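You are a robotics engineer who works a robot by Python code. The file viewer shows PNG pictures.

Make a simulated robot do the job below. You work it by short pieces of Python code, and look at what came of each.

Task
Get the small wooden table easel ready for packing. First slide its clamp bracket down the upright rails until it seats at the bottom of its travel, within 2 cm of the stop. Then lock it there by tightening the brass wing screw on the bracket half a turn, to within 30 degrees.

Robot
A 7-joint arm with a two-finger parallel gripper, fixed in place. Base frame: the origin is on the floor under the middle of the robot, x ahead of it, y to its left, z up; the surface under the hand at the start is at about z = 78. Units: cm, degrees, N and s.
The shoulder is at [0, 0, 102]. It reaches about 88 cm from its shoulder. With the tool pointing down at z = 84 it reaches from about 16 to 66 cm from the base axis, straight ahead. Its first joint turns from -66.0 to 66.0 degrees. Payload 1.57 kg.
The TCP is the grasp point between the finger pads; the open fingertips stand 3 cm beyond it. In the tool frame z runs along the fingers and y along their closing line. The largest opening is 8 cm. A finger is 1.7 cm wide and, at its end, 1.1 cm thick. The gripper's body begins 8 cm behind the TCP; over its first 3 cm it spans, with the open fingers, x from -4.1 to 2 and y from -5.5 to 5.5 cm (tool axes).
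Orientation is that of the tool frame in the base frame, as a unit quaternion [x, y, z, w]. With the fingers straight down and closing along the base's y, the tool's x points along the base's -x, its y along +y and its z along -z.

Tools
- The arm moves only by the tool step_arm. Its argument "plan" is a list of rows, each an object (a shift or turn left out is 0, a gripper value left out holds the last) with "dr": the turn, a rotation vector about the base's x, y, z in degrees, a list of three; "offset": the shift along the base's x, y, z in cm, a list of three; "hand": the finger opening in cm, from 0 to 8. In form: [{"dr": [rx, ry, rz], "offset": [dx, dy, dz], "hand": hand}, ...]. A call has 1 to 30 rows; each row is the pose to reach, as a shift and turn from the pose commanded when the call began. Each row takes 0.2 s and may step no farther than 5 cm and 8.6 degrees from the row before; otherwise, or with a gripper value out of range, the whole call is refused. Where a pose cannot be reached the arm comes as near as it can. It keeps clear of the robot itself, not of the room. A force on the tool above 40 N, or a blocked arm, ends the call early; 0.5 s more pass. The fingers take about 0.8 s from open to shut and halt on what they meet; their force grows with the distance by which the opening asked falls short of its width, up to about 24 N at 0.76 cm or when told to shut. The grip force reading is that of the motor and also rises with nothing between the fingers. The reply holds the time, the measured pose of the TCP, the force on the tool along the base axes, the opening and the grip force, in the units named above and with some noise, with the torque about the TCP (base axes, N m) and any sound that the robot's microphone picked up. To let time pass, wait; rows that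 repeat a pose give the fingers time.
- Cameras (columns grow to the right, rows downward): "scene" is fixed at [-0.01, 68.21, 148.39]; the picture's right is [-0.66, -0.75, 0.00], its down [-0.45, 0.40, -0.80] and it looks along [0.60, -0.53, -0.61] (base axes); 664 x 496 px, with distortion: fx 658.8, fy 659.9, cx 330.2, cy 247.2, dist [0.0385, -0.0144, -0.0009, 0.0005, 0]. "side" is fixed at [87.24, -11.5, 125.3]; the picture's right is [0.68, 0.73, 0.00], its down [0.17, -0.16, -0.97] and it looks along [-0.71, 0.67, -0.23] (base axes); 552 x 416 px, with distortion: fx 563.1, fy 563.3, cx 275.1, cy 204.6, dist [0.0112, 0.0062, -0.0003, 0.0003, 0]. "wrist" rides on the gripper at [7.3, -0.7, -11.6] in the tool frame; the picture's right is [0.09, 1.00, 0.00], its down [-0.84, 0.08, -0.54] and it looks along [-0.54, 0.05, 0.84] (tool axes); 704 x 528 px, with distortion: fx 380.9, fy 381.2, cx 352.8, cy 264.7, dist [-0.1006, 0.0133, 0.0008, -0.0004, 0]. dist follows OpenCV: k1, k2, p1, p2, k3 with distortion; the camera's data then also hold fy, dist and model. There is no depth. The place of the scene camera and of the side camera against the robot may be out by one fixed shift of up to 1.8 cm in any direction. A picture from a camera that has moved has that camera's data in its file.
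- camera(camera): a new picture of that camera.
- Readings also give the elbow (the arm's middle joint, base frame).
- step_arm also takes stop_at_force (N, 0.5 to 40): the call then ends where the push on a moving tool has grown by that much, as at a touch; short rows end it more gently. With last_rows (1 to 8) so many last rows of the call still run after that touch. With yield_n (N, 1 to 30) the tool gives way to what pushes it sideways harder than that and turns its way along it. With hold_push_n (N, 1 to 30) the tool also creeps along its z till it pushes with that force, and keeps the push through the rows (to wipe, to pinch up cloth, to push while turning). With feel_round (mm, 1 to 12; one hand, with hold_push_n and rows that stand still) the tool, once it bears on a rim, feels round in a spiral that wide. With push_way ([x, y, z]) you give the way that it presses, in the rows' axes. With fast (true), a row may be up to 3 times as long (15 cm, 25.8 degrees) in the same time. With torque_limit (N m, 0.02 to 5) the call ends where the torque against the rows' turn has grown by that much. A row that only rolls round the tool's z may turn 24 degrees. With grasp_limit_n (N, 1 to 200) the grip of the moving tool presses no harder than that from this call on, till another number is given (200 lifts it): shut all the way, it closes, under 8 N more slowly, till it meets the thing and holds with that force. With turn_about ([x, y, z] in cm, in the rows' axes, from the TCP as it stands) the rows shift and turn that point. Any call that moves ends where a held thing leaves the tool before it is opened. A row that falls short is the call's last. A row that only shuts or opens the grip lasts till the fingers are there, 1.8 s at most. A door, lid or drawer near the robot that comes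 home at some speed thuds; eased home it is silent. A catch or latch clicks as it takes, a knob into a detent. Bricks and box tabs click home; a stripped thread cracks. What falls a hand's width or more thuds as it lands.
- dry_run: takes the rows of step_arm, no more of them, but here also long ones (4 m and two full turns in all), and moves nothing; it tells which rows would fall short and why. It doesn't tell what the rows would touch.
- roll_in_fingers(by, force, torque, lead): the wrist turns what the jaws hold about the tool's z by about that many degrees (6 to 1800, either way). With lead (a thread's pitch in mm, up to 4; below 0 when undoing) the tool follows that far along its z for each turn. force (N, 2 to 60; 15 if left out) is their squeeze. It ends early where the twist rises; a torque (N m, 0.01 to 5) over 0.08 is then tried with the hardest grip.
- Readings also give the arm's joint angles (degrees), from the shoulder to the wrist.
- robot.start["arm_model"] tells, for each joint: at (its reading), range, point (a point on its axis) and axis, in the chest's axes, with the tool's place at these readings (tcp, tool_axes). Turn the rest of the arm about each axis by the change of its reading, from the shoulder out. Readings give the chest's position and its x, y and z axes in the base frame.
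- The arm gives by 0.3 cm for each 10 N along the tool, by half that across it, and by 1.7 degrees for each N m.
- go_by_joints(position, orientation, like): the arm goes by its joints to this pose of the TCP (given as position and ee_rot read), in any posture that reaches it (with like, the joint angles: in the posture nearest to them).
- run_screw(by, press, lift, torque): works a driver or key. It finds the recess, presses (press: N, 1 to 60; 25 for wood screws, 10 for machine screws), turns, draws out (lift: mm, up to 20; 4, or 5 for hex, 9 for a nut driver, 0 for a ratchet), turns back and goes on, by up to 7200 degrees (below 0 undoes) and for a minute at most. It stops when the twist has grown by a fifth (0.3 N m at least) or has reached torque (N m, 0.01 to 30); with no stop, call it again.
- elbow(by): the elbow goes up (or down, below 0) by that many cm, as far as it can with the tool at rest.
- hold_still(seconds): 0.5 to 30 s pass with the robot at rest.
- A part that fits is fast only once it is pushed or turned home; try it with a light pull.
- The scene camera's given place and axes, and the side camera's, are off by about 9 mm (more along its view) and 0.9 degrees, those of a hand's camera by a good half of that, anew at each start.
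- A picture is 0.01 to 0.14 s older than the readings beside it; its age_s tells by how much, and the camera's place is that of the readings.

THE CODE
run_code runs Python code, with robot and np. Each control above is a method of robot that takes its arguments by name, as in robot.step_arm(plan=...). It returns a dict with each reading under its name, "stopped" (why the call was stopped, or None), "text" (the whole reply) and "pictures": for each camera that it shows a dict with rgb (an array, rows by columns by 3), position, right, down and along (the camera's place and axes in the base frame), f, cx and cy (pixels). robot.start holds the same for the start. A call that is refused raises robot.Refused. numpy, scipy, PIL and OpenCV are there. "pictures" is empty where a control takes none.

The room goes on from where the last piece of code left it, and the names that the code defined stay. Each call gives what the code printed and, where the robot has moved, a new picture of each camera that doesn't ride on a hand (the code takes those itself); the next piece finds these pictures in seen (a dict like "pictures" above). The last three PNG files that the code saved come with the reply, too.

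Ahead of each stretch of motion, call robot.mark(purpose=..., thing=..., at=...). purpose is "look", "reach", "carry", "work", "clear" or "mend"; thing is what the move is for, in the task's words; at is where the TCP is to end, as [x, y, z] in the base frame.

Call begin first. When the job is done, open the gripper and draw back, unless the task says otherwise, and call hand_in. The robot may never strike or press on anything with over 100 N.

Request:
begin()

```text
The code runs in /workdir/runs/start0.
t: 0.0
position: [31.52, 17.05, 117.31]
ee_rot: [0.0, 1.0, 0.0, 0.0]
force: [0.0, 0.2, 0.7]
moment: [-0.01, -0.05, -0.01]
width: 8.02
gripper_force: 0.0
joint angles: [-28.5, 2.9, 6.0, 84.5, 0.0, 86.6, 28.5]
elbow: [5.56, 3.21, 138.35]
chest position: [-0.03, -0.01, 101.93]
chest axes: [[1.0, 0.0, 0.0], [0.0, 1.0, 0.0], [0.0, 0.0, 1.0]]
at 0 s; pictures: scene, side
```

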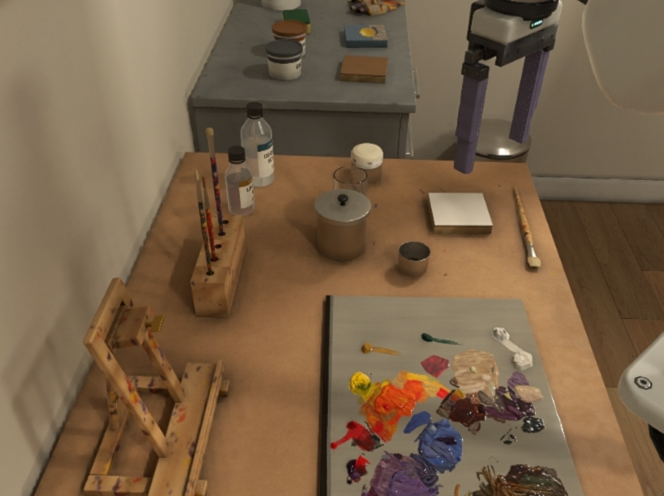

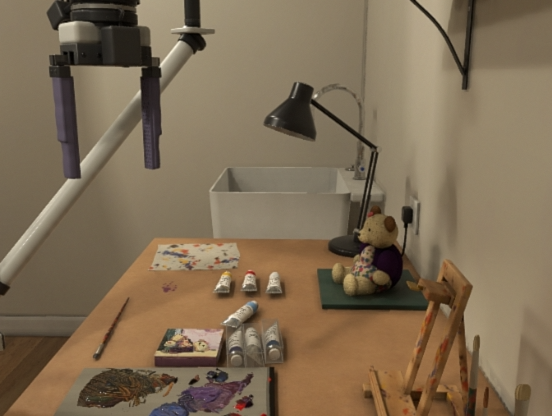

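```python
import cv2, json
from PIL import Image
print(robot.start.keys())
for k,v in robot.start.items():
    if k not in('pictures',): print(k, v)
P={}
for c in ['scene','side','wrist']:
    r=robot.camera(camera=c)
    p=r['pictures'][c]; P[c]=p
    print(c,{k:v for k,v in p.items() if k!='rgb'})
def crop(p,box,s,name):
    im=Image.fromarray(p['rgb']).crop(box); im=im.resize((im.width*s,im.height*s),Image.BICUBIC); im.save(name)
crop(P['scene'],(60,256,260,496),4,'a.png')
crop(P['side'],(340,240,540,416),5,'b.png')
Image.fromarray(P['wrist']['rgb']).save('c.png')
```

```text
dict_keys(['stopped', 'text', 't', 'position', 'ee_rot', 'force', 'moment', 'width', 'gripper_force', 'joint angles', 'elbow', 'chest position', 'chest axes', 'pictures', 'arm_model'])
stopped None
text t: 0.0
position: [31.52, 17.05, 117.31]
ee_rot: [0.0, 1.0, 0.0, 0.0]
force: [0.0, 0.2, 0.7]
moment: [-0.01, -0.05, -0.01]
width: 8.02
gripper_force: 0.0
joint angles: [-28.5, 2.9, 6.0, 84.5, 0.0, 86.6, 28.5]
elbow: [5.56, 3.21, 138.35]
chest position: [-0.03, -0.01, 101.93]
chest axes: [[1.0, 0.0, 0.0], [0.0, 1.0, 0.0], [0.0, 0.0, 1.0]]
t 0.0
position [31.52, 17.05, 117.31]
ee_rot [0.0, 1.0, 0.0, 0.0]
force [0.0, 0.2, 0.7]
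moment [-0.01, -0.05, -0.01]
width 8.02
gripper_force 0.0
joint angles [-28.5, 2.9, 6.0, 84.5, 0.0, 86.6, 28.5]
elbow [5.56, 3.21, 138.35]
chest position [-0.03, -0.01, 101.93]
chest axes [[1.0, 0.0, 0.0], [0.0, 1.0, 0.0], [0.0, 0.0, 1.0]]
arm_model {'at': [-28.46, 2.87, 6.01, 84.54, 0.0, 86.59, 28.46], 'range': [[-64.0, 64.0], [-84.0, 118.0], [-26.0, 95.0], [2.0, 147.0], [-164.0, 164.0], [-115.0, 115.0], [-172.0, 172.0]], 'point': [[0.0, 0.0, -11.8], [0.0, 0.0, 0.0], [0.81, 0.44, 18.46], [5.81, 3.15, 36.27], [14.11, 7.65, 38.58], [31.44, 17.04, 37.41], [31.44, 17.04, 30.81]], 'axis': [[0.0, 0.0, -1.0], [-0.4765, 0.8792, 0.0], [-0.4765, 0.8792, 0.0], [-0.4765, 0.8792, 0.0], [0.8776, 0.4757, -0.0595], [-0.4765, 0.8792, 0.0], [0.0001, 0.0, -1.0]], 'slides': [False, False, False, False, False, False, False], 'tcp': [31.45, 17.04, 15.31], 'tool_axes': [[-1.0, 0.0, -0.0001], [0.0, 1.0, 0.0], [0.0001, 0.0, -1.0]]}
scene {'position': array([-1.0000e-02,  6.8210e+01,  1.4839e+02]), 'right': array([-0.6616, -0.7499,  0.    ]), 'down': array([-0.4543,  0.4008, -0.7956]), 'along': array([ 0.5966, -0.5263, -0.6058]), 'f': 658.8, 'cx': 330.2, 'cy': 247.2, 'fy': 659.9, 'dist': array([ 0.0385, -0.0144, -0.0009,  0.0005,  0.    ]), 'model': 'radial', 'age_s': 0.041}
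side {'position': array([ 87.24, -11.5 , 125.3 ]), 'right': array([0.6848, 0.7288, 0.    ]), 'down': array([ 0.1668, -0.1567, -0.9735]), 'along': array([-0.7094,  0.6666, -0.2288]), 'f': 563.1, 'cx': 275.1, 'cy': 204.6, 'fy': 563.3, 'dist': array([ 0.0112,  0.0062, -0.0003,  0.0003,  0.    ]), 'model': 'radial', 'age_s': 0.034}
wrist {'position': array([ 24.1 ,  16.36, 128.96]), 'right': array([-9.170e-02,  9.957e-01, -3.000e-04]), 'down': array([0.8362, 0.0771, 0.5431]), 'along': array([ 0.5409,  0.0495, -0.8396]), 'f': 380.9, 'cx': 352.8, 'cy': 264.7, 'fy': 381.2, 'dist': array([-0.1006,  0.0133,  0.0008, -0.0004,  0.    ]), 'model': 'radial', 'age_s': 0.02}
at 0 s; pictures: a.png, b.png, c.png
```

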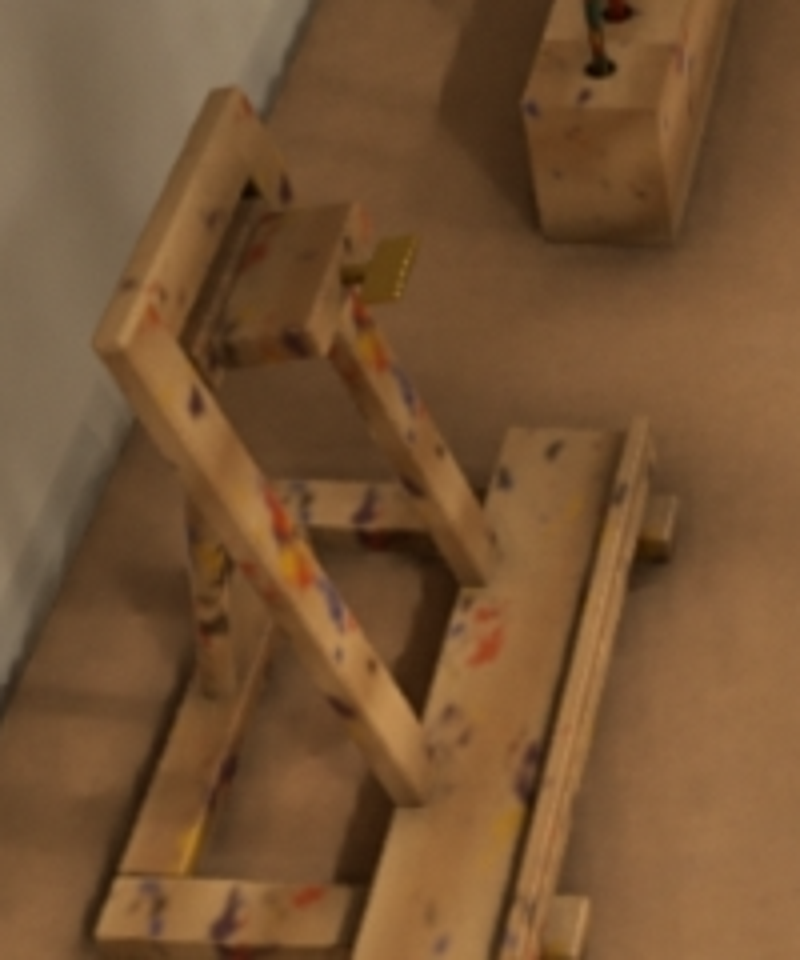

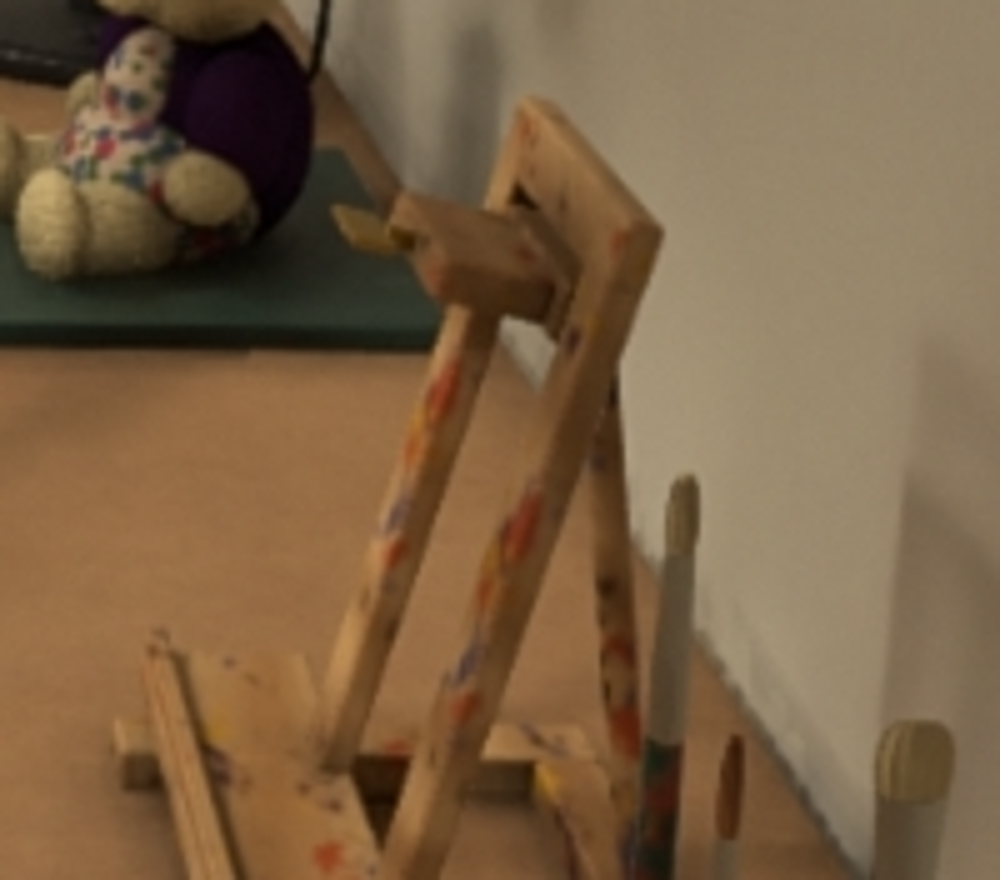

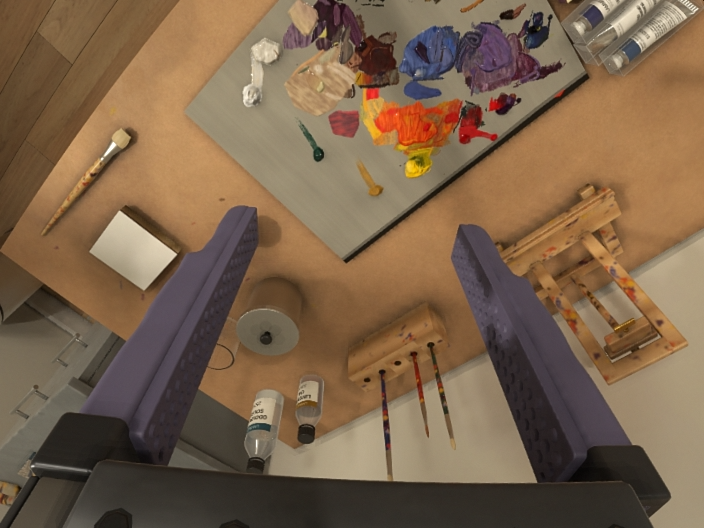

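```python
def avg(c,n=6):
    ps=[robot.camera(camera=c)['pictures'][c] for i in range(n)]
    p=dict(ps[0]); p['rgb']=np.mean([q['rgb'].astype(float) for q in ps],0).round().astype(np.uint8)
    for k in ['position','right','down','along']: p[k]=np.mean([q[k] for q in ps],0)
    return p
P0={c:avg(c) for c in ['scene','side','wrist']}
from PIL import ImageDraw
def crop(p,box,s,name,grid=10,pts=None,gain=1.0,segs=None):
    a=np.clip(p['rgb'].astype(float)*gain,0,255).astype(np.uint8)
    im=Image.fromarray(a).crop(box); im=im.resize((im.width*s,im.height*s),Image.BICUBIC)
    d=ImageDraw.Draw(im)
    f=lambda u,v:((u-box[0]+.5)*s,(v-box[1]+.5)*s)
    if grid:
        for u in range((box[0]//grid+1)*grid,box[2],grid):
            x,_=f(u,0); d.line([(x,0),(x,8)],fill='cyan'); d.text((x+2,8),str(u),fill='cyan')
        for v in range((box[1]//grid+1)*grid,box[3],grid):
            _,y=f(0,v); d.line([(0,y),(8,y)],fill='cyan'); d.text((10,y-5),str(v),fill='cyan')
    if pts is not None:
        for q in pts:
            x,y=f(*q); d.ellipse([x-2,y-2,x+2,y+2],outline='lime')
    if segs is not None:
        for a_,b_ in segs: d.line([f(*a_),f(*b_)],fill='lime')
    im.save(name)
crop(P0['scene'],(70,266,190,376),8,'a.png',gain=1.4)
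crop(P0['side'],(390,250,490,330),10,'b.png',gain=1.5)
crop(P0['wrist'],(490,170,704,400),5,'c.png',gain=1.2)
```

```text
at 0 s; pictures: a.png, b.png, c.png
```

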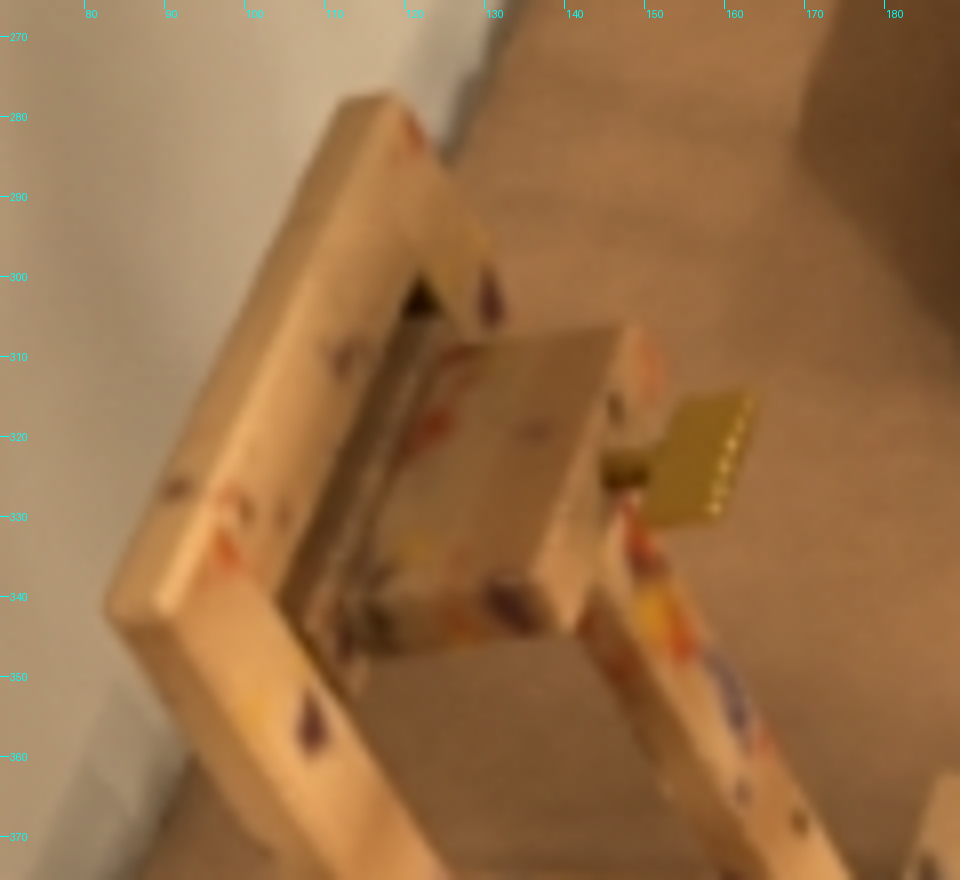

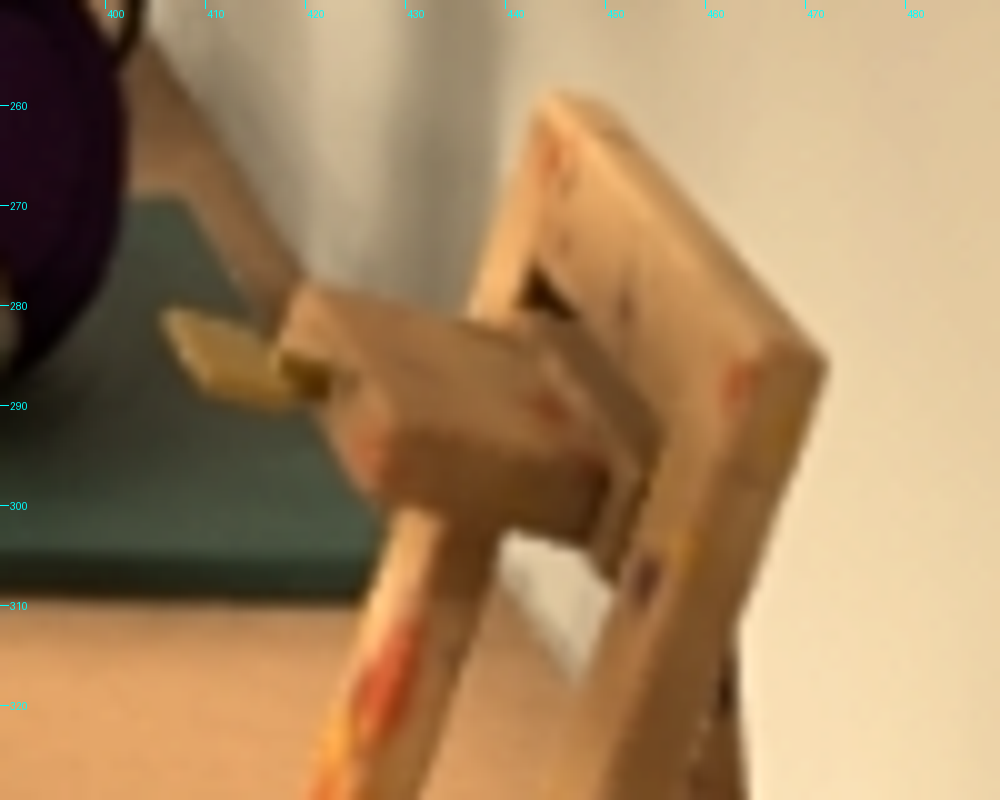

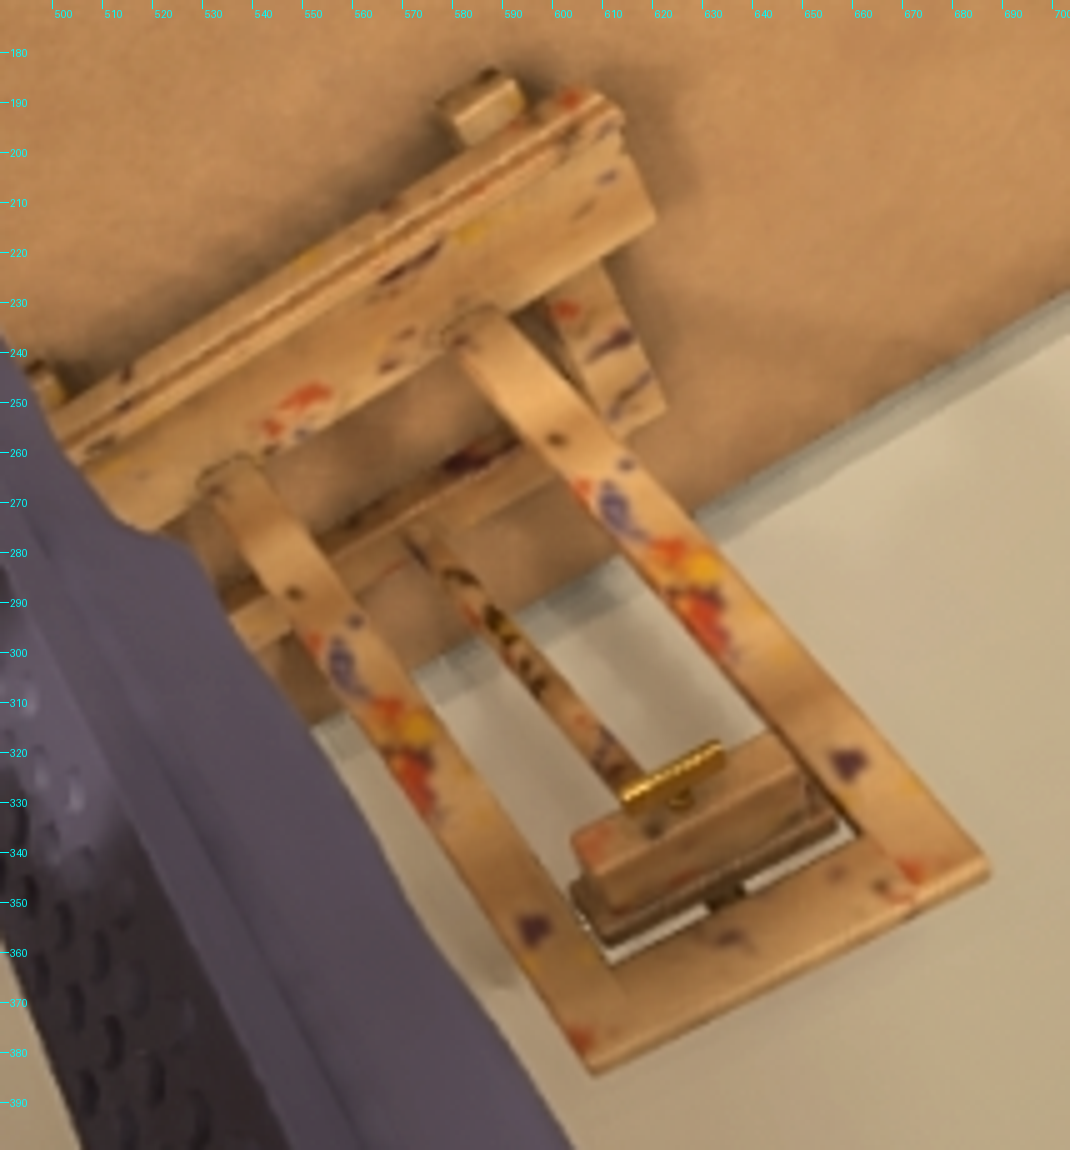

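```python
from scipy.spatial.transform import Rotation as Rot
from scipy.optimize import least_squares
np.set_printoptions(precision=2,suppress=True,linewidth=150)
def K(p): return np.array([[p['f'],0,p['cx']],[0,p['fy'],p['cy']],[0,0,1.]])
def RC(p): return np.array([p['right'],p['down'],p['along']])
def ray(p,uv):
    n=cv2.undistortPoints(np.array([[uv]],float),K(p),np.array(p['dist'],float))[0,0]
    d=RC(p).T@np.array([n[0],n[1],1]); return np.array(p['position']),d/np.linalg.norm(d)
def proj(p,X):
    X=np.atleast_2d(X).astype(float); c=(X-p['position'])@RC(p).T
    return cv2.projectPoints(c,np.zeros(3),np.zeros(3),K(p),np.array(p['dist'],float))[0][:,0]
def tri(obs):
    A=np.zeros((3,3));b=np.zeros(3)
    for p,uv in obs:
        o,d=ray(p,uv);M=np.eye(3)-np.outer(d,d);A+=M;b+=M@o
    X=np.linalg.solve(A,b); return X,[ (proj(p,X)[0]-uv).round(1) for p,uv in obs]
O={'topL':dict(scene=(118.5,277.5),side=(465.5,285),wrist=(608.5,383)),
'topR':dict(scene=(90,342),side=(444,259),wrist=(687,342.5)),
'spotL':dict(scene=(130.7,303),side=(454,307.5),wrist=(596.3,355.5)),
'spotR':dict(scene=(108.5,356),wrist=(659.3,322.3)),
'wingL':dict(scene=(163,315),side=(410,287.5),wrist=(614.5,329)),
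'wingR':dict(scene=(158.5,330),side=(406,281),wrist=(633,318.5)),
'blkL':dict(scene=(148.5,306),side=(428.5,292),wrist=(608,344)),
'blkR':dict(scene=(136,338),side=(420,278),wrist=(649,322)),
'dotL':dict(scene=(169.5,368),wrist=(548.3,288)),
'dotR':dict(scene=(152.7,422),wrist=(600.7,257.3)),
'redsh':dict(scene=(181,415),side=(405.5,411),wrist=(547.5,251)),
'palc':dict(scene=(326,296),wrist=(345,262)),
}
for k,o in O.items(): print(k,*tri([(P0[c],uv) for c,uv in o.items()]))
crop(P0['scene'],(70,346,250,496),6,'a.png',gain=1.4)
crop(P0['side'],(350,306,500,416),7,'b.png',gain=1.5)
```

```text
topL [ 56.44  49.04 101.1 ] [array([2. , 8.9]), array([ 1.4, -6. ]), array([-5.4,  4.1])]
topR [ 49.53  55.66 101.06] [array([1.7, 8.6]), array([ 0.3, -4.8]), array([-5.8,  4.2])]
spotL [55.36 48.72 97.87] [array([2.6, 8.9]), array([ 1.3, -5.2]), array([-4.8,  5. ])]
spotR [49.02 54.19 98.77] [array([4.2, 6.2]), array([0.9, 6.7])]
wingL [49.83 47.53 99.21] [array([3.4, 9.2]), array([ 1.6, -5.2]), array([-5.3,  5.3])]
wingR [48.18 49.03 99.22] [array([3.3, 9.1]), array([ 1.3, -4.9]), array([-5.3,  5.4])]
blkL [52.2  47.98 99.15] [array([3.1, 9.1]), array([ 1.4, -5.1]), array([-4.9,  5.3])]
blkR [48.67 51.39 99.18] [array([2.9, 9.8]), array([ 0.6, -4.9]), array([-5.6,  6. ])]
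dotL [53.   46.49 87.93] [array([5. , 6.3]), array([0.9, 7. ])]
dotR [47.3  51.94 87.98] [array([5.3, 6.2]), array([0.9, 6.7])]
redsh [50.43 47.37 81.84] [array([5.1, 8.5]), array([ 2.3, -4.4]), array([-3.9,  5.9])]
palc [56.23 18.3  80.68] [array([5.6, 5.6]), array([1.2, 7.9])]
at 0 s; pictures: a.png, b.png
```

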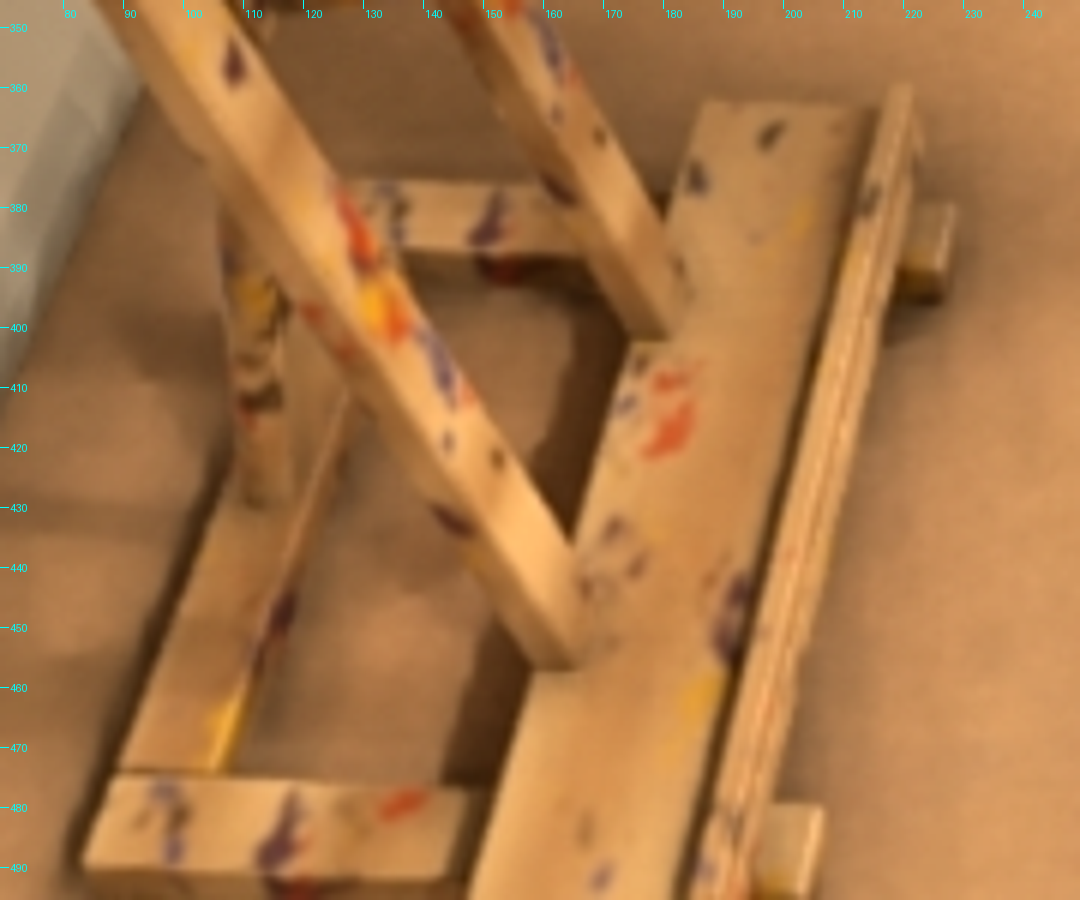

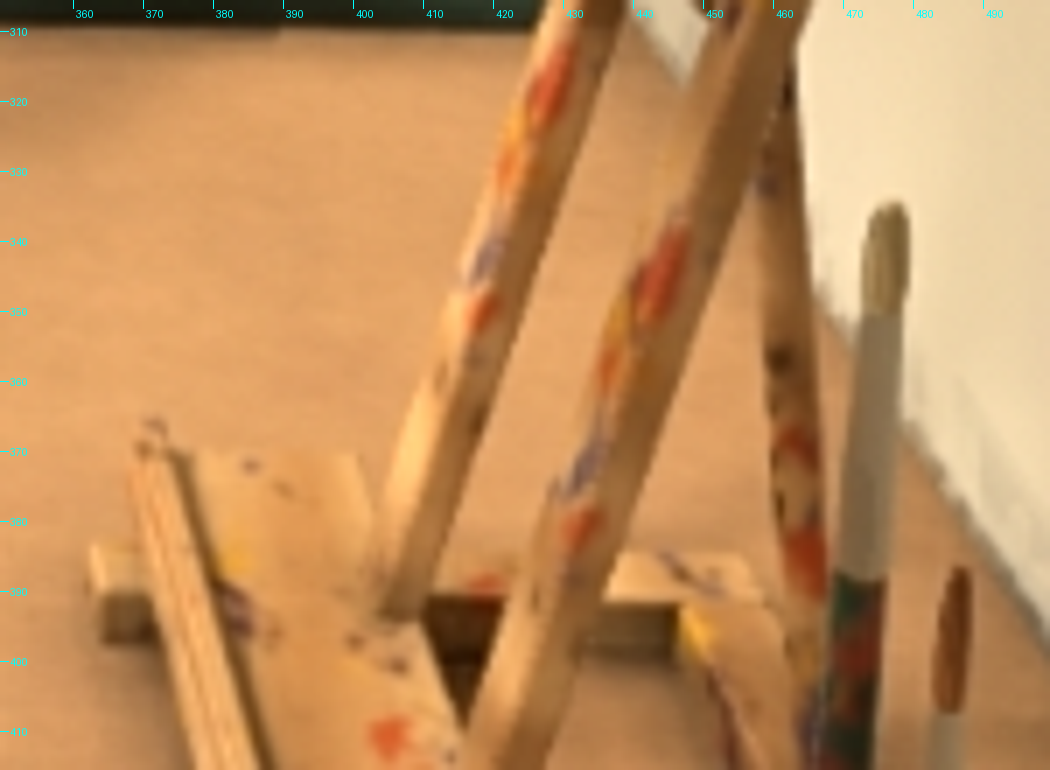

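```python
def Rq(q): return Rot.from_quat(q).as_matrix()
T0=np.array([31.49,17.05,117.31]); R0=Rq([0,1,0,0])
tips=[np.array([sx*.85,sy*yy,3]) for sy in(-1,1) for yy in (4,5.1) for sx in(-1,1)]
TW=[T0+R0@t for t in tips]
crop(P0['scene'],(440,90,560,190),8,'a.png',gain=1.6,pts=proj(P0['scene'],TW))
crop(P0['side'],(45,100,175,190),8,'b.png',gain=1.6,pts=proj(P0['side'],TW))
crop(P0['wrist'],(200,180,520,290),4,'c.png',gain=1.4,pts=proj(P0['wrist'],TW))
for t,w in zip(tips,TW): print(t,[proj(P0[c],w)[0] for c in P0])
```

```text
[-0.85 -4.    3.  ] [array([521.72, 154.02]), array([ 83.01, 182.09]), array([260.49, 234.56])]
[ 0.85 -4.    3.  ] [array([535.61, 160.13]), array([ 75.8 , 179.84]), array([259.1 , 198.64])]
[-0.85 -5.1   3.  ] [array([528.03, 150.57]), array([ 72.6, 183.5]), array([235.56, 232.65])]
[ 0.85 -5.1   3.  ] [array([541.9 , 156.57]), array([ 65.51, 181.19]), array([232.8 , 196.65])]
[-0.85  4.    3.  ] [array([472.6 , 180.93]), array([151.36, 172.83]), array([440.14, 249.  ])]
[0.85 4.   3.  ] [array([486.57, 187.87]), array([143.48, 170.94]), array([448.54, 214.72])]
[-0.85  5.1   3.  ] [array([465.37, 184.9 ]), array([159.85, 171.68]), array([463.83, 250.99])]
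[0.85 5.1  3.  ] [array([479.33, 191.96]), array([151.91, 169.83]), array([473.41, 217.07])]
at 0 s; pictures: a.png, b.png, c.png
```

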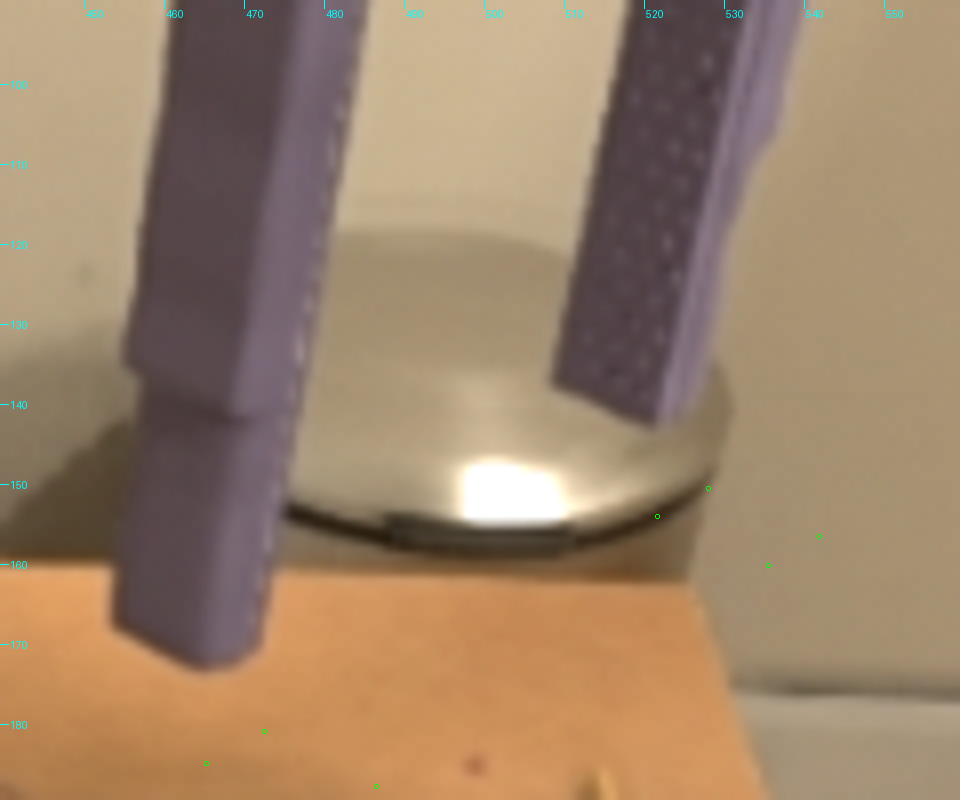

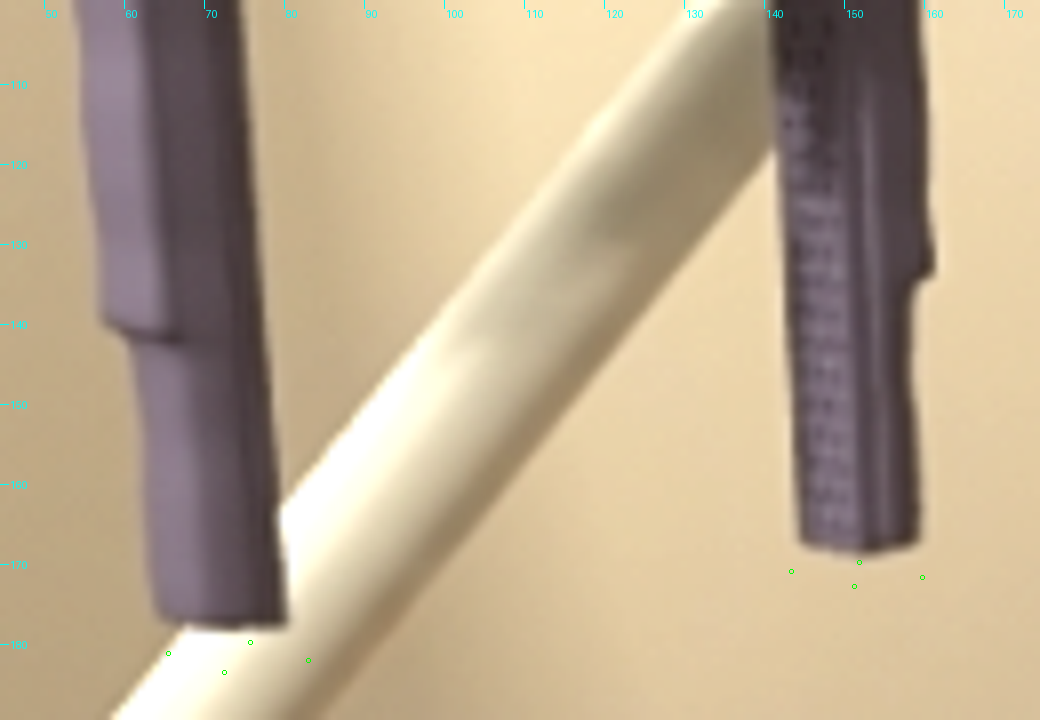

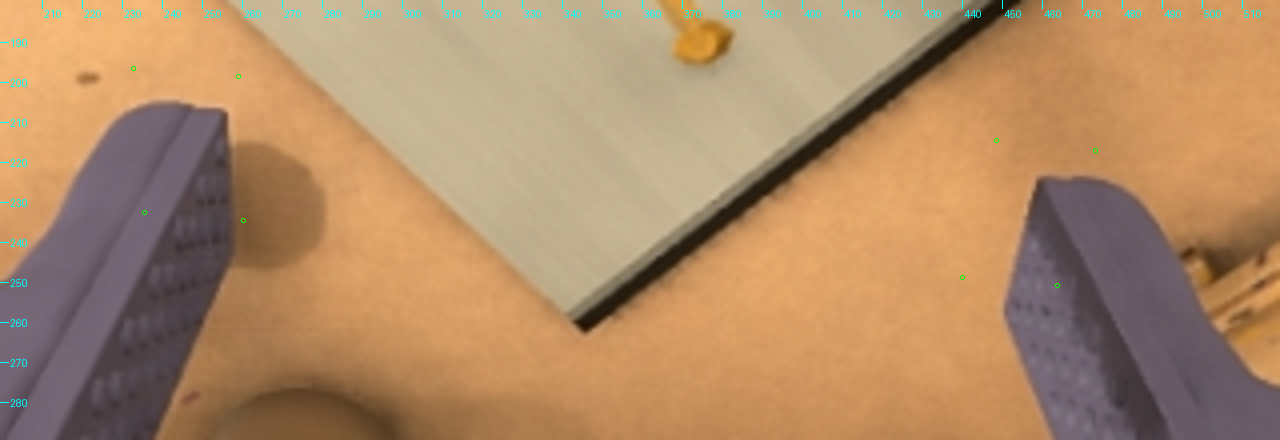

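```python
O.update({
'shelfRback':dict(side=(400,370.3),wrist=(620.5,212.5)),
'shelfLback':dict(scene=(186.5,362.3),),
'footRback':dict(scene=(83,489),side=(455.5,384.5),wrist=(622.5,251)),
'shdot':dict(scene=(169.7,492),side=(385.3,372),wrist=(611.3,205)),
'purp':dict(scene=(192,448),side=(383,393),wrist=(571,222.5)),
'sh2':dict(scene=(175,439.5),side=(400.3,397.2),),
'yel':dict(scene=(368,349),wrist=(375,190)),
})
del O['shelfLback']; del O['sh2']
cams=['scene','side','wrist']
def adj(p,d):
    q=dict(p); R=RC(p)@Rot.from_rotvec(np.radians(d[3:6])).as_matrix()
    q['right'],q['down'],q['along']=R; q['position']=np.array(p['position'])+d[:3]; return q
F=[('scene',(-1,-1),(508.5,137.5)),('scene',(1,-1),(521.5,143)),('scene',(1,1),(472.2,169.7)),
('side',(-1,-1),(80.3,177.8)),('side',(1,1),(144.3,167.3)),('side',(-1,1),(151.7,168.7)),
('wrist',(1,-1),(256,207)),('wrist',(1,1),(459,224)),('wrist',(-1,1),(450.5,258))]
keys=list(O)
X0=np.array([tri([(P0[c],uv) for c,uv in O[k].items()])[0] for k in keys])
def res(x):
    C={c:adj(P0[c],x[6*i:6*i+6]) for i,c in enumerate(cams)}
    g=x[18:21]; sh=x[21:24]; X=x[24:].reshape(-1,3); r=[]
    for k,Xk in zip(keys,X):
        for c,uv in O[k].items(): r+=list((proj(C[c],Xk)[0]-uv)/0.7)
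    for c,(sx,sy),uv in F: r+=list((proj(C[c],T0+R0@np.array([sx*g[0],sy*g[1],g[2]]))[0]-uv)/0.8)
    for i in range(2): r+=list((x[6*i:6*i+3]-sh)/.6)+list(x[6*i+3:6*i+6]/.55)
    r+=list(x[12:15]/.35)+list(x[15:18]/.3)+list(sh/.8)+list((g-[.85,4.05,3])/[.05,.15,.15])
    return np.array(r)
s=least_squares(res,np.r_[np.zeros(18),.85,4,3,0,0,0,X0.ravel()],loss='soft_l1')
print(s.cost,s.x[:18].reshape(3,6),s.x[18:24])
C0={c:adj(P0[c],s.x[6*i:6*i+6]) for i,c in enumerate(cams)}
XX=dict(zip(keys,s.x[24:].reshape(-1,3)))
for k in keys: print(k,XX[k],[(proj(C0[c],XX[k])[0]-uv).round(1) for c,uv in O[k].items()])
w=(XX['topR']-XX['topL']+XX['spotR']-XX['spotL']+XX['dotR']-XX['dotL']); print('w',w/np.linalg.norm(w),np.degrees(np.arctan2(-w[0],w[1])))
u=XX['topR']+XX['topL']-XX['dotR']-XX['dotL']; print('u',u/np.linalg.norm(u),np.degrees(np.arccos(u[2]/np.linalg.norm(u))))
Image.fromarray(P0['scene']['rgb']).resize((1328,992),Image.BICUBIC).save('a.png')
Image.fromarray(P0['side']['rgb']).resize((1104,832),Image.BICUBIC).save('b.png')
```

```text
12.94713699888983 [[-1.34  0.75 -0.06 -0.2  -0.81  0.52]
 [-0.92  0.75 -0.32 -0.06  0.28 -0.2 ]
 [ 0.08 -0.11 -0.87  0.13  0.04  0.07]] [ 0.81  4.08  2.93 -0.92  0.61 -0.15]
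topL [ 55.68  48.96 100.27] [array([-0.4, -0. ]), array([-0. , -0.6]), array([-0.6, -0.4])]
topR [ 48.84  55.68 100.15] [array([-0.4, -0.8]), array([-0.1,  0.1]), array([ 0. , -1.1])]
spotL [54.59 48.68 97.02] [array([-0.1, -0. ]), array([-0.2,  0.2]), array([0.1, 0.1])]
spotR [48.88 54.31 96.98] [array([-0., -0.]), array([-0. , -0.1])]
wingL [49.1  47.52 98.34] [array([ 0.2, -0. ]), array([ 0.3, -0.1]), array([-0. , -0.2])]
wingR [47.47 49.03 98.32] [array([ 0.1, -0.2]), array([0.3, 0.1]), array([ 0.1, -0.3])]
blkL [51.45 47.95 98.28] [array([0.1, 0. ]), array([0. , 0.2]), array([0.1, 0.1])]
blkR [47.97 51.41 98.28] [array([0. , 0.3]), array([-0.2, -0. ]), array([-0.1,  0.5])]
dotL [52.81 46.49 85.91] [array([0.2, 0.3]), array([0. , 0.4])]
dotR [47.12 52.13 85.85] [array([0. , 0.1]), array([0. , 0.1])]
redsh [49.54 47.58 80.89] [array([ 0.6, -0.2]), array([0.2, 0.4]), array([1.3, 0. ])]
palc [55.82 17.79 78.56] [array([0.3, 0.3]), array([0. , 0.4])]
shelfRback [42.46 56.45 80.47] [array([-0.2,  0.2]), array([0.2, 0.2])]
footRback [49.28 60.99 79.27] [array([0.2, 0.2]), array([-0.1,  0.1]), array([0.1, 0.5])]
shdot [41.42 54.17 80.73] [array([-0.1,  0.2]), array([-0. , -0.4]), array([-0.5,  0.1])]
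purp [44.67 49.2  80.74] [array([-0.2, -0. ]), array([ 0.1, -0.2]), array([-0.3, -0.2])]
yel [43.44 20.92 78.79] [array([-0.5, -0.3]), array([-0.1, -0.7])]
w [-0.71  0.7  -0.01] 45.42459374929358
u [0.15 0.2  0.97] 14.793115518771213
at 0 s; pictures: a.png, b.png
```

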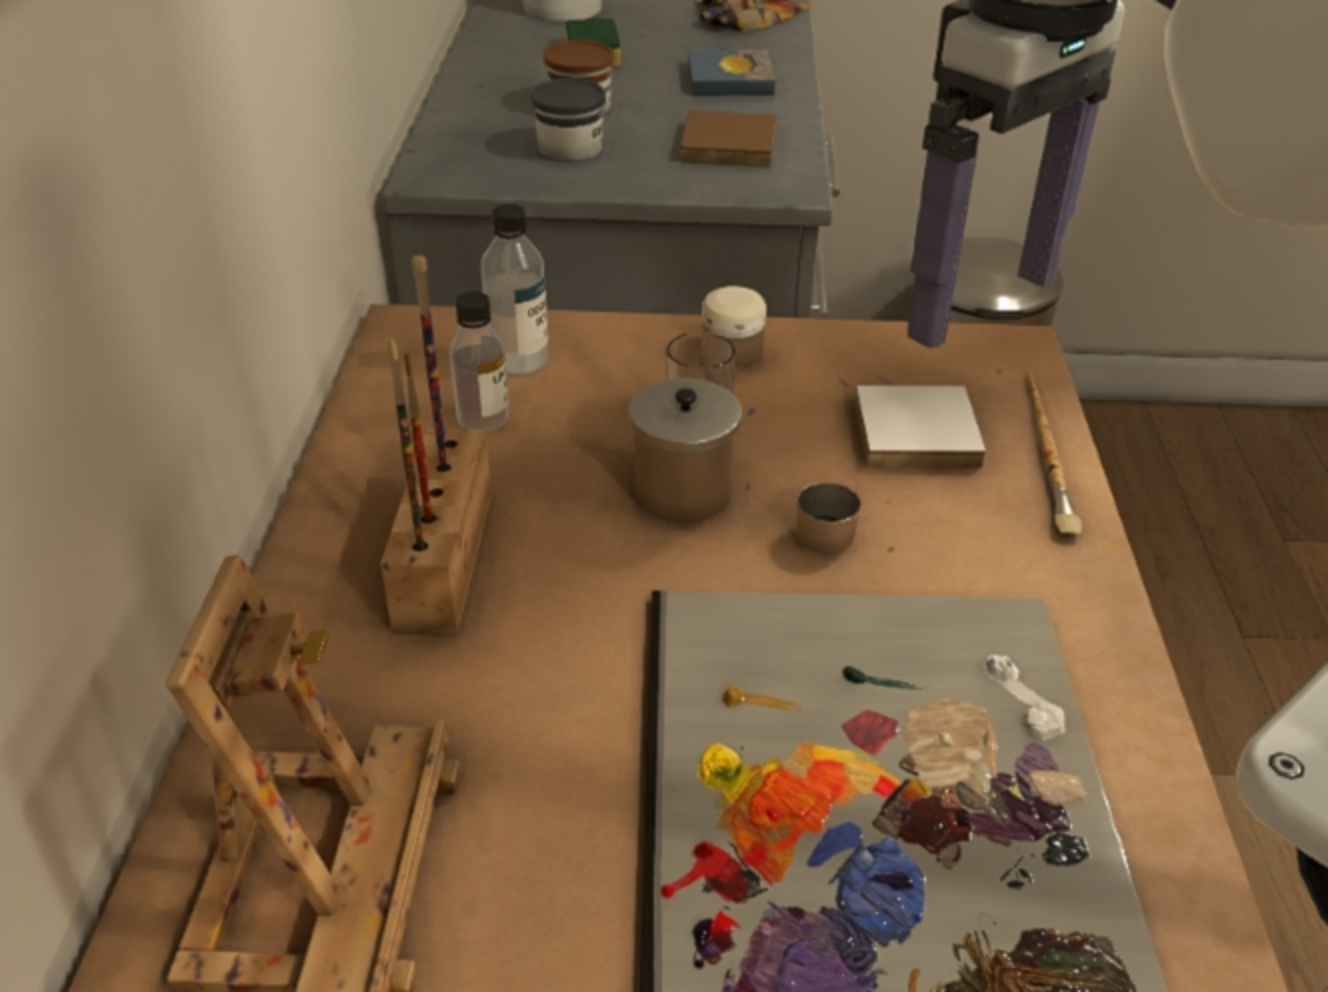

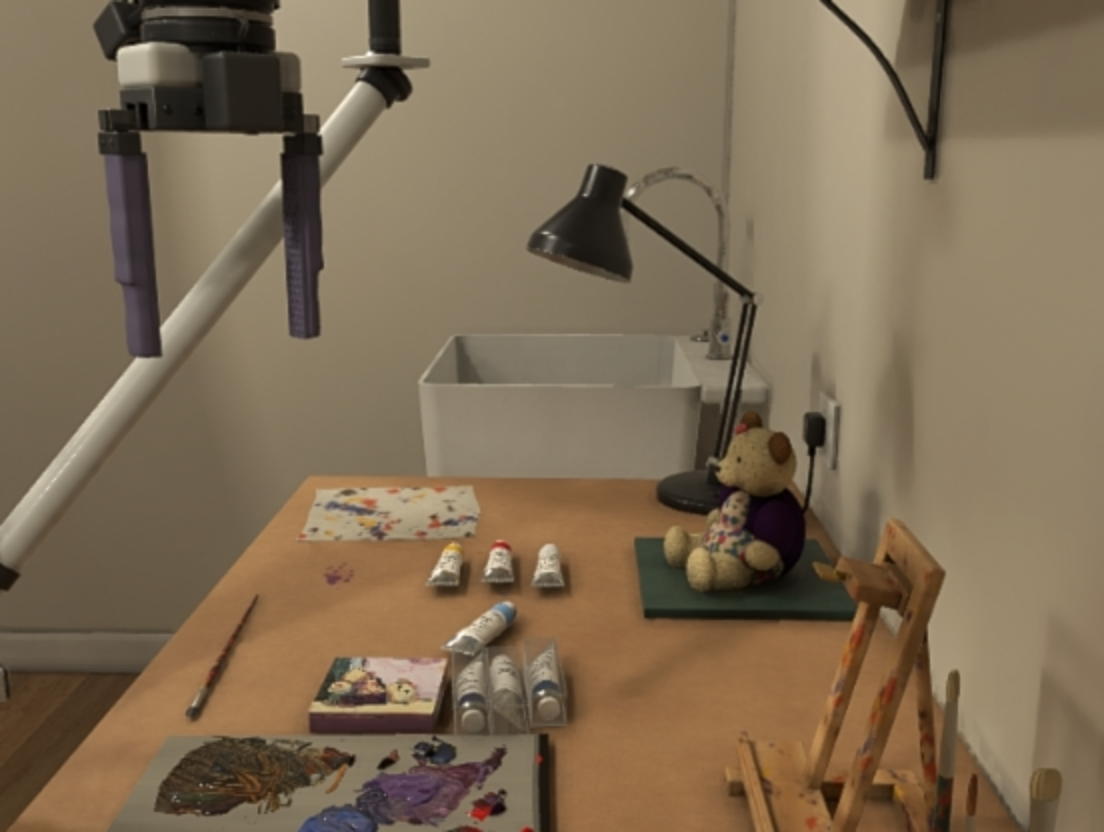

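```python
def eframe(az,t):
    a,t=np.radians([az,t])
    n=np.array([np.cos(t)*np.cos(a),np.cos(t)*np.sin(a),-np.sin(t)])
    u=np.array([np.sin(t)*np.cos(a),np.sin(t)*np.sin(a),np.cos(t)])
    w=np.array([-np.sin(a),np.cos(a),0]); return n,w,u
n,w,u=eframe(45.2,15); E=np.array([n,w,u]).T
Wg=(XX['wingL']+XX['wingR'])/2
print(Wg)
for k in keys: print(k,E.T@(XX[k]-Wg))
def box(lo,hi,org=None,E_=None):
    org=Wg if org is None else org; E_=E if E_ is None else E_
    c=np.array([[ (lo,hi)[i][0],(lo,hi)[j][1],(lo,hi)[k][2]] for i in(0,1) for j in(0,1) for k in(0,1)])@E_.T+org
    return [(c[a],c[b]) for a in range(8) for b in range(a) if bin(a^b).count('1')==1]
def segs(p,S): return [(proj(p,a)[0],proj(p,b)[0]) for a,b in S]
S=box((0,-1.2,-.17),(1.2,1.2,.17))+box((1.9,-2.5,-.6),(5,2.5,.6))+box((5,3.2,-17),(6.1,4.8,3.3))+box((5,-4.8,-17),(6.1,-3.2,3.3))
crop(C0['scene'],(70,266,230,466),5,'a.png',gain=1.4,segs=segs(C0['scene'],S))
crop(C0['side'],(350,250,490,416),6,'b.png',gain=1.5,segs=segs(C0['side'],S))
crop(C0['wrist'],(490,170,704,400),5,'c.png',gain=1.2,segs=segs(C0['wrist'],S))
AM=robot.start['arm_model']; CH=np.array([0,0,102.])
def fk(q,allp=False):
    R=np.eye(3);t=np.zeros(3);pts=[]
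    for i in range(7):
        a=np.array(AM['axis'][i]);p=np.array(AM['point'][i]); pts.append(R@p+t+CH)
        Ri=Rot.from_rotvec(a/np.linalg.norm(a)*np.radians(q[i]-AM['at'][i])).as_matrix()
        t=R@(p-Ri@p)+t;R=R@Ri
    P_=R@np.array(AM['tcp'])+t+CH; Rt=R@np.array(AM['tool_axes']).T
    return (P_,Rt,np.array(pts)) if allp else (P_,Rt)
lo,hi=np.array(AM['range']).T
def ik(p,R,q0):
    def r(q):
        a,b=fk(q); return np.r_[a-p,30*Rot.from_matrix(b@R.T).as_rotvec(),0.002*(q-q0)]
    s=least_squares(r,np.clip(q0,lo+.1,hi-.1),bounds=(lo,hi)); return s.x,np.linalg.norm(s.fun[:6])
def toolR(phi):  # phi: clockwise roll as seen from the robot; 0 = camera underneath, -90 = camera on the right
    x=-u; z=n; y=np.cross(z,x); return Rot.from_rotvec(n*np.radians(phi)).as_matrix()@np.array([x,y,z]).T
for d in (0,12,15):
  for phi in(-90,0,90):
    q,e=ik(Wg-2*n-d*u,toolR(phi),np.array([-45,20,20,90,0,0,phi])); print(d,phi,toolR(phi)[:,0],q,round(e,2),fk(q,True)[2][[3,5]].ravel())
```

```text
[48.28 48.28 98.33]
topL [ 5.   -4.77  3.35]
topR [4.98 4.82 3.22]
spotL [ 4.91 -4.18 -0.05]
spotR [ 4.89  3.83 -0.09]
wingL [ 0.03 -1.11  0.02]
wingR [-0.03  1.11 -0.02]
blkL [ 1.95 -2.48  0.47]
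blkR [1.94 2.43 0.47]
dotL [  5.07  -4.47 -11.5 ]
dotR [  5.08   3.55 -11.56]
redsh [  4.89  -1.38 -16.74]
palc [-10.65 -26.83 -23.32]
shelfRback [  6.26   9.89 -16.81]
footRback [ 14.33   8.25 -15.89]
shdot [  3.92   9.03 -17.17]
purp [  2.73   3.21 -17.48]
yel [-16.99 -15.84 -24.78]
0 -90 [ 0.71 -0.7   0.  ] [-44.88  27.14  29.51  86.9   -0.5  -38.53 -89.69] 0.0 [ 18.02  17.95 126.21  31.89  31.75 104.57]
0 0 [-0.18 -0.18 -0.97] [-44.89  27.14  29.52  86.9   -0.49 -38.54   0.3 ] 0.0 [ 18.02  17.95 126.21  31.88  31.76 104.56]
0 90 [-0.71  0.7   0.  ] [-44.9   27.14  29.51  86.9   -0.47 -38.53  90.29] 0.0 [ 18.02  17.96 126.21  31.88  31.76 104.57]
12 -90 [ 0.71 -0.7   0.  ] [-44.86  35.37  39.04  85.59  -0.41 -54.98 -89.85] 0.0 [ 20.74  20.64 119.27  29.7   29.55  92.98]
12 0 [-0.18 -0.18 -0.97] [-44.87  35.38  39.05  85.58  -0.4  -54.99   0.14] 0.0 [ 20.74  20.65 119.27  29.69  29.55  92.97]
12 90 [-0.71  0.7   0.  ] [-44.88  35.37  39.04  85.59  -0.38 -54.98  90.14] 0.0 [ 20.73  20.65 119.27  29.69  29.56  92.98]
15 -90 [ 0.71 -0.7   0.  ] [-44.85  38.31  41.01  84.24  -0.4  -58.54 -89.88] 0.0 [ 21.37  21.26 117.11  29.15  29.    90.08]
15 0 [-0.18 -0.18 -0.97] [-44.86  38.32  41.02  84.23  -0.39 -58.55   0.12] 0.0 [ 21.37  21.26 117.1   29.14  29.    90.07]
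15 90 [-0.71  0.7   0.  ] [-44.88  38.31  41.01  84.24  -0.38 -58.54  90.11] 0.0 [ 21.36  21.27 117.11  29.14  29.01  90.08]
at 0 s; pictures: a.png, b.png, c.png
```

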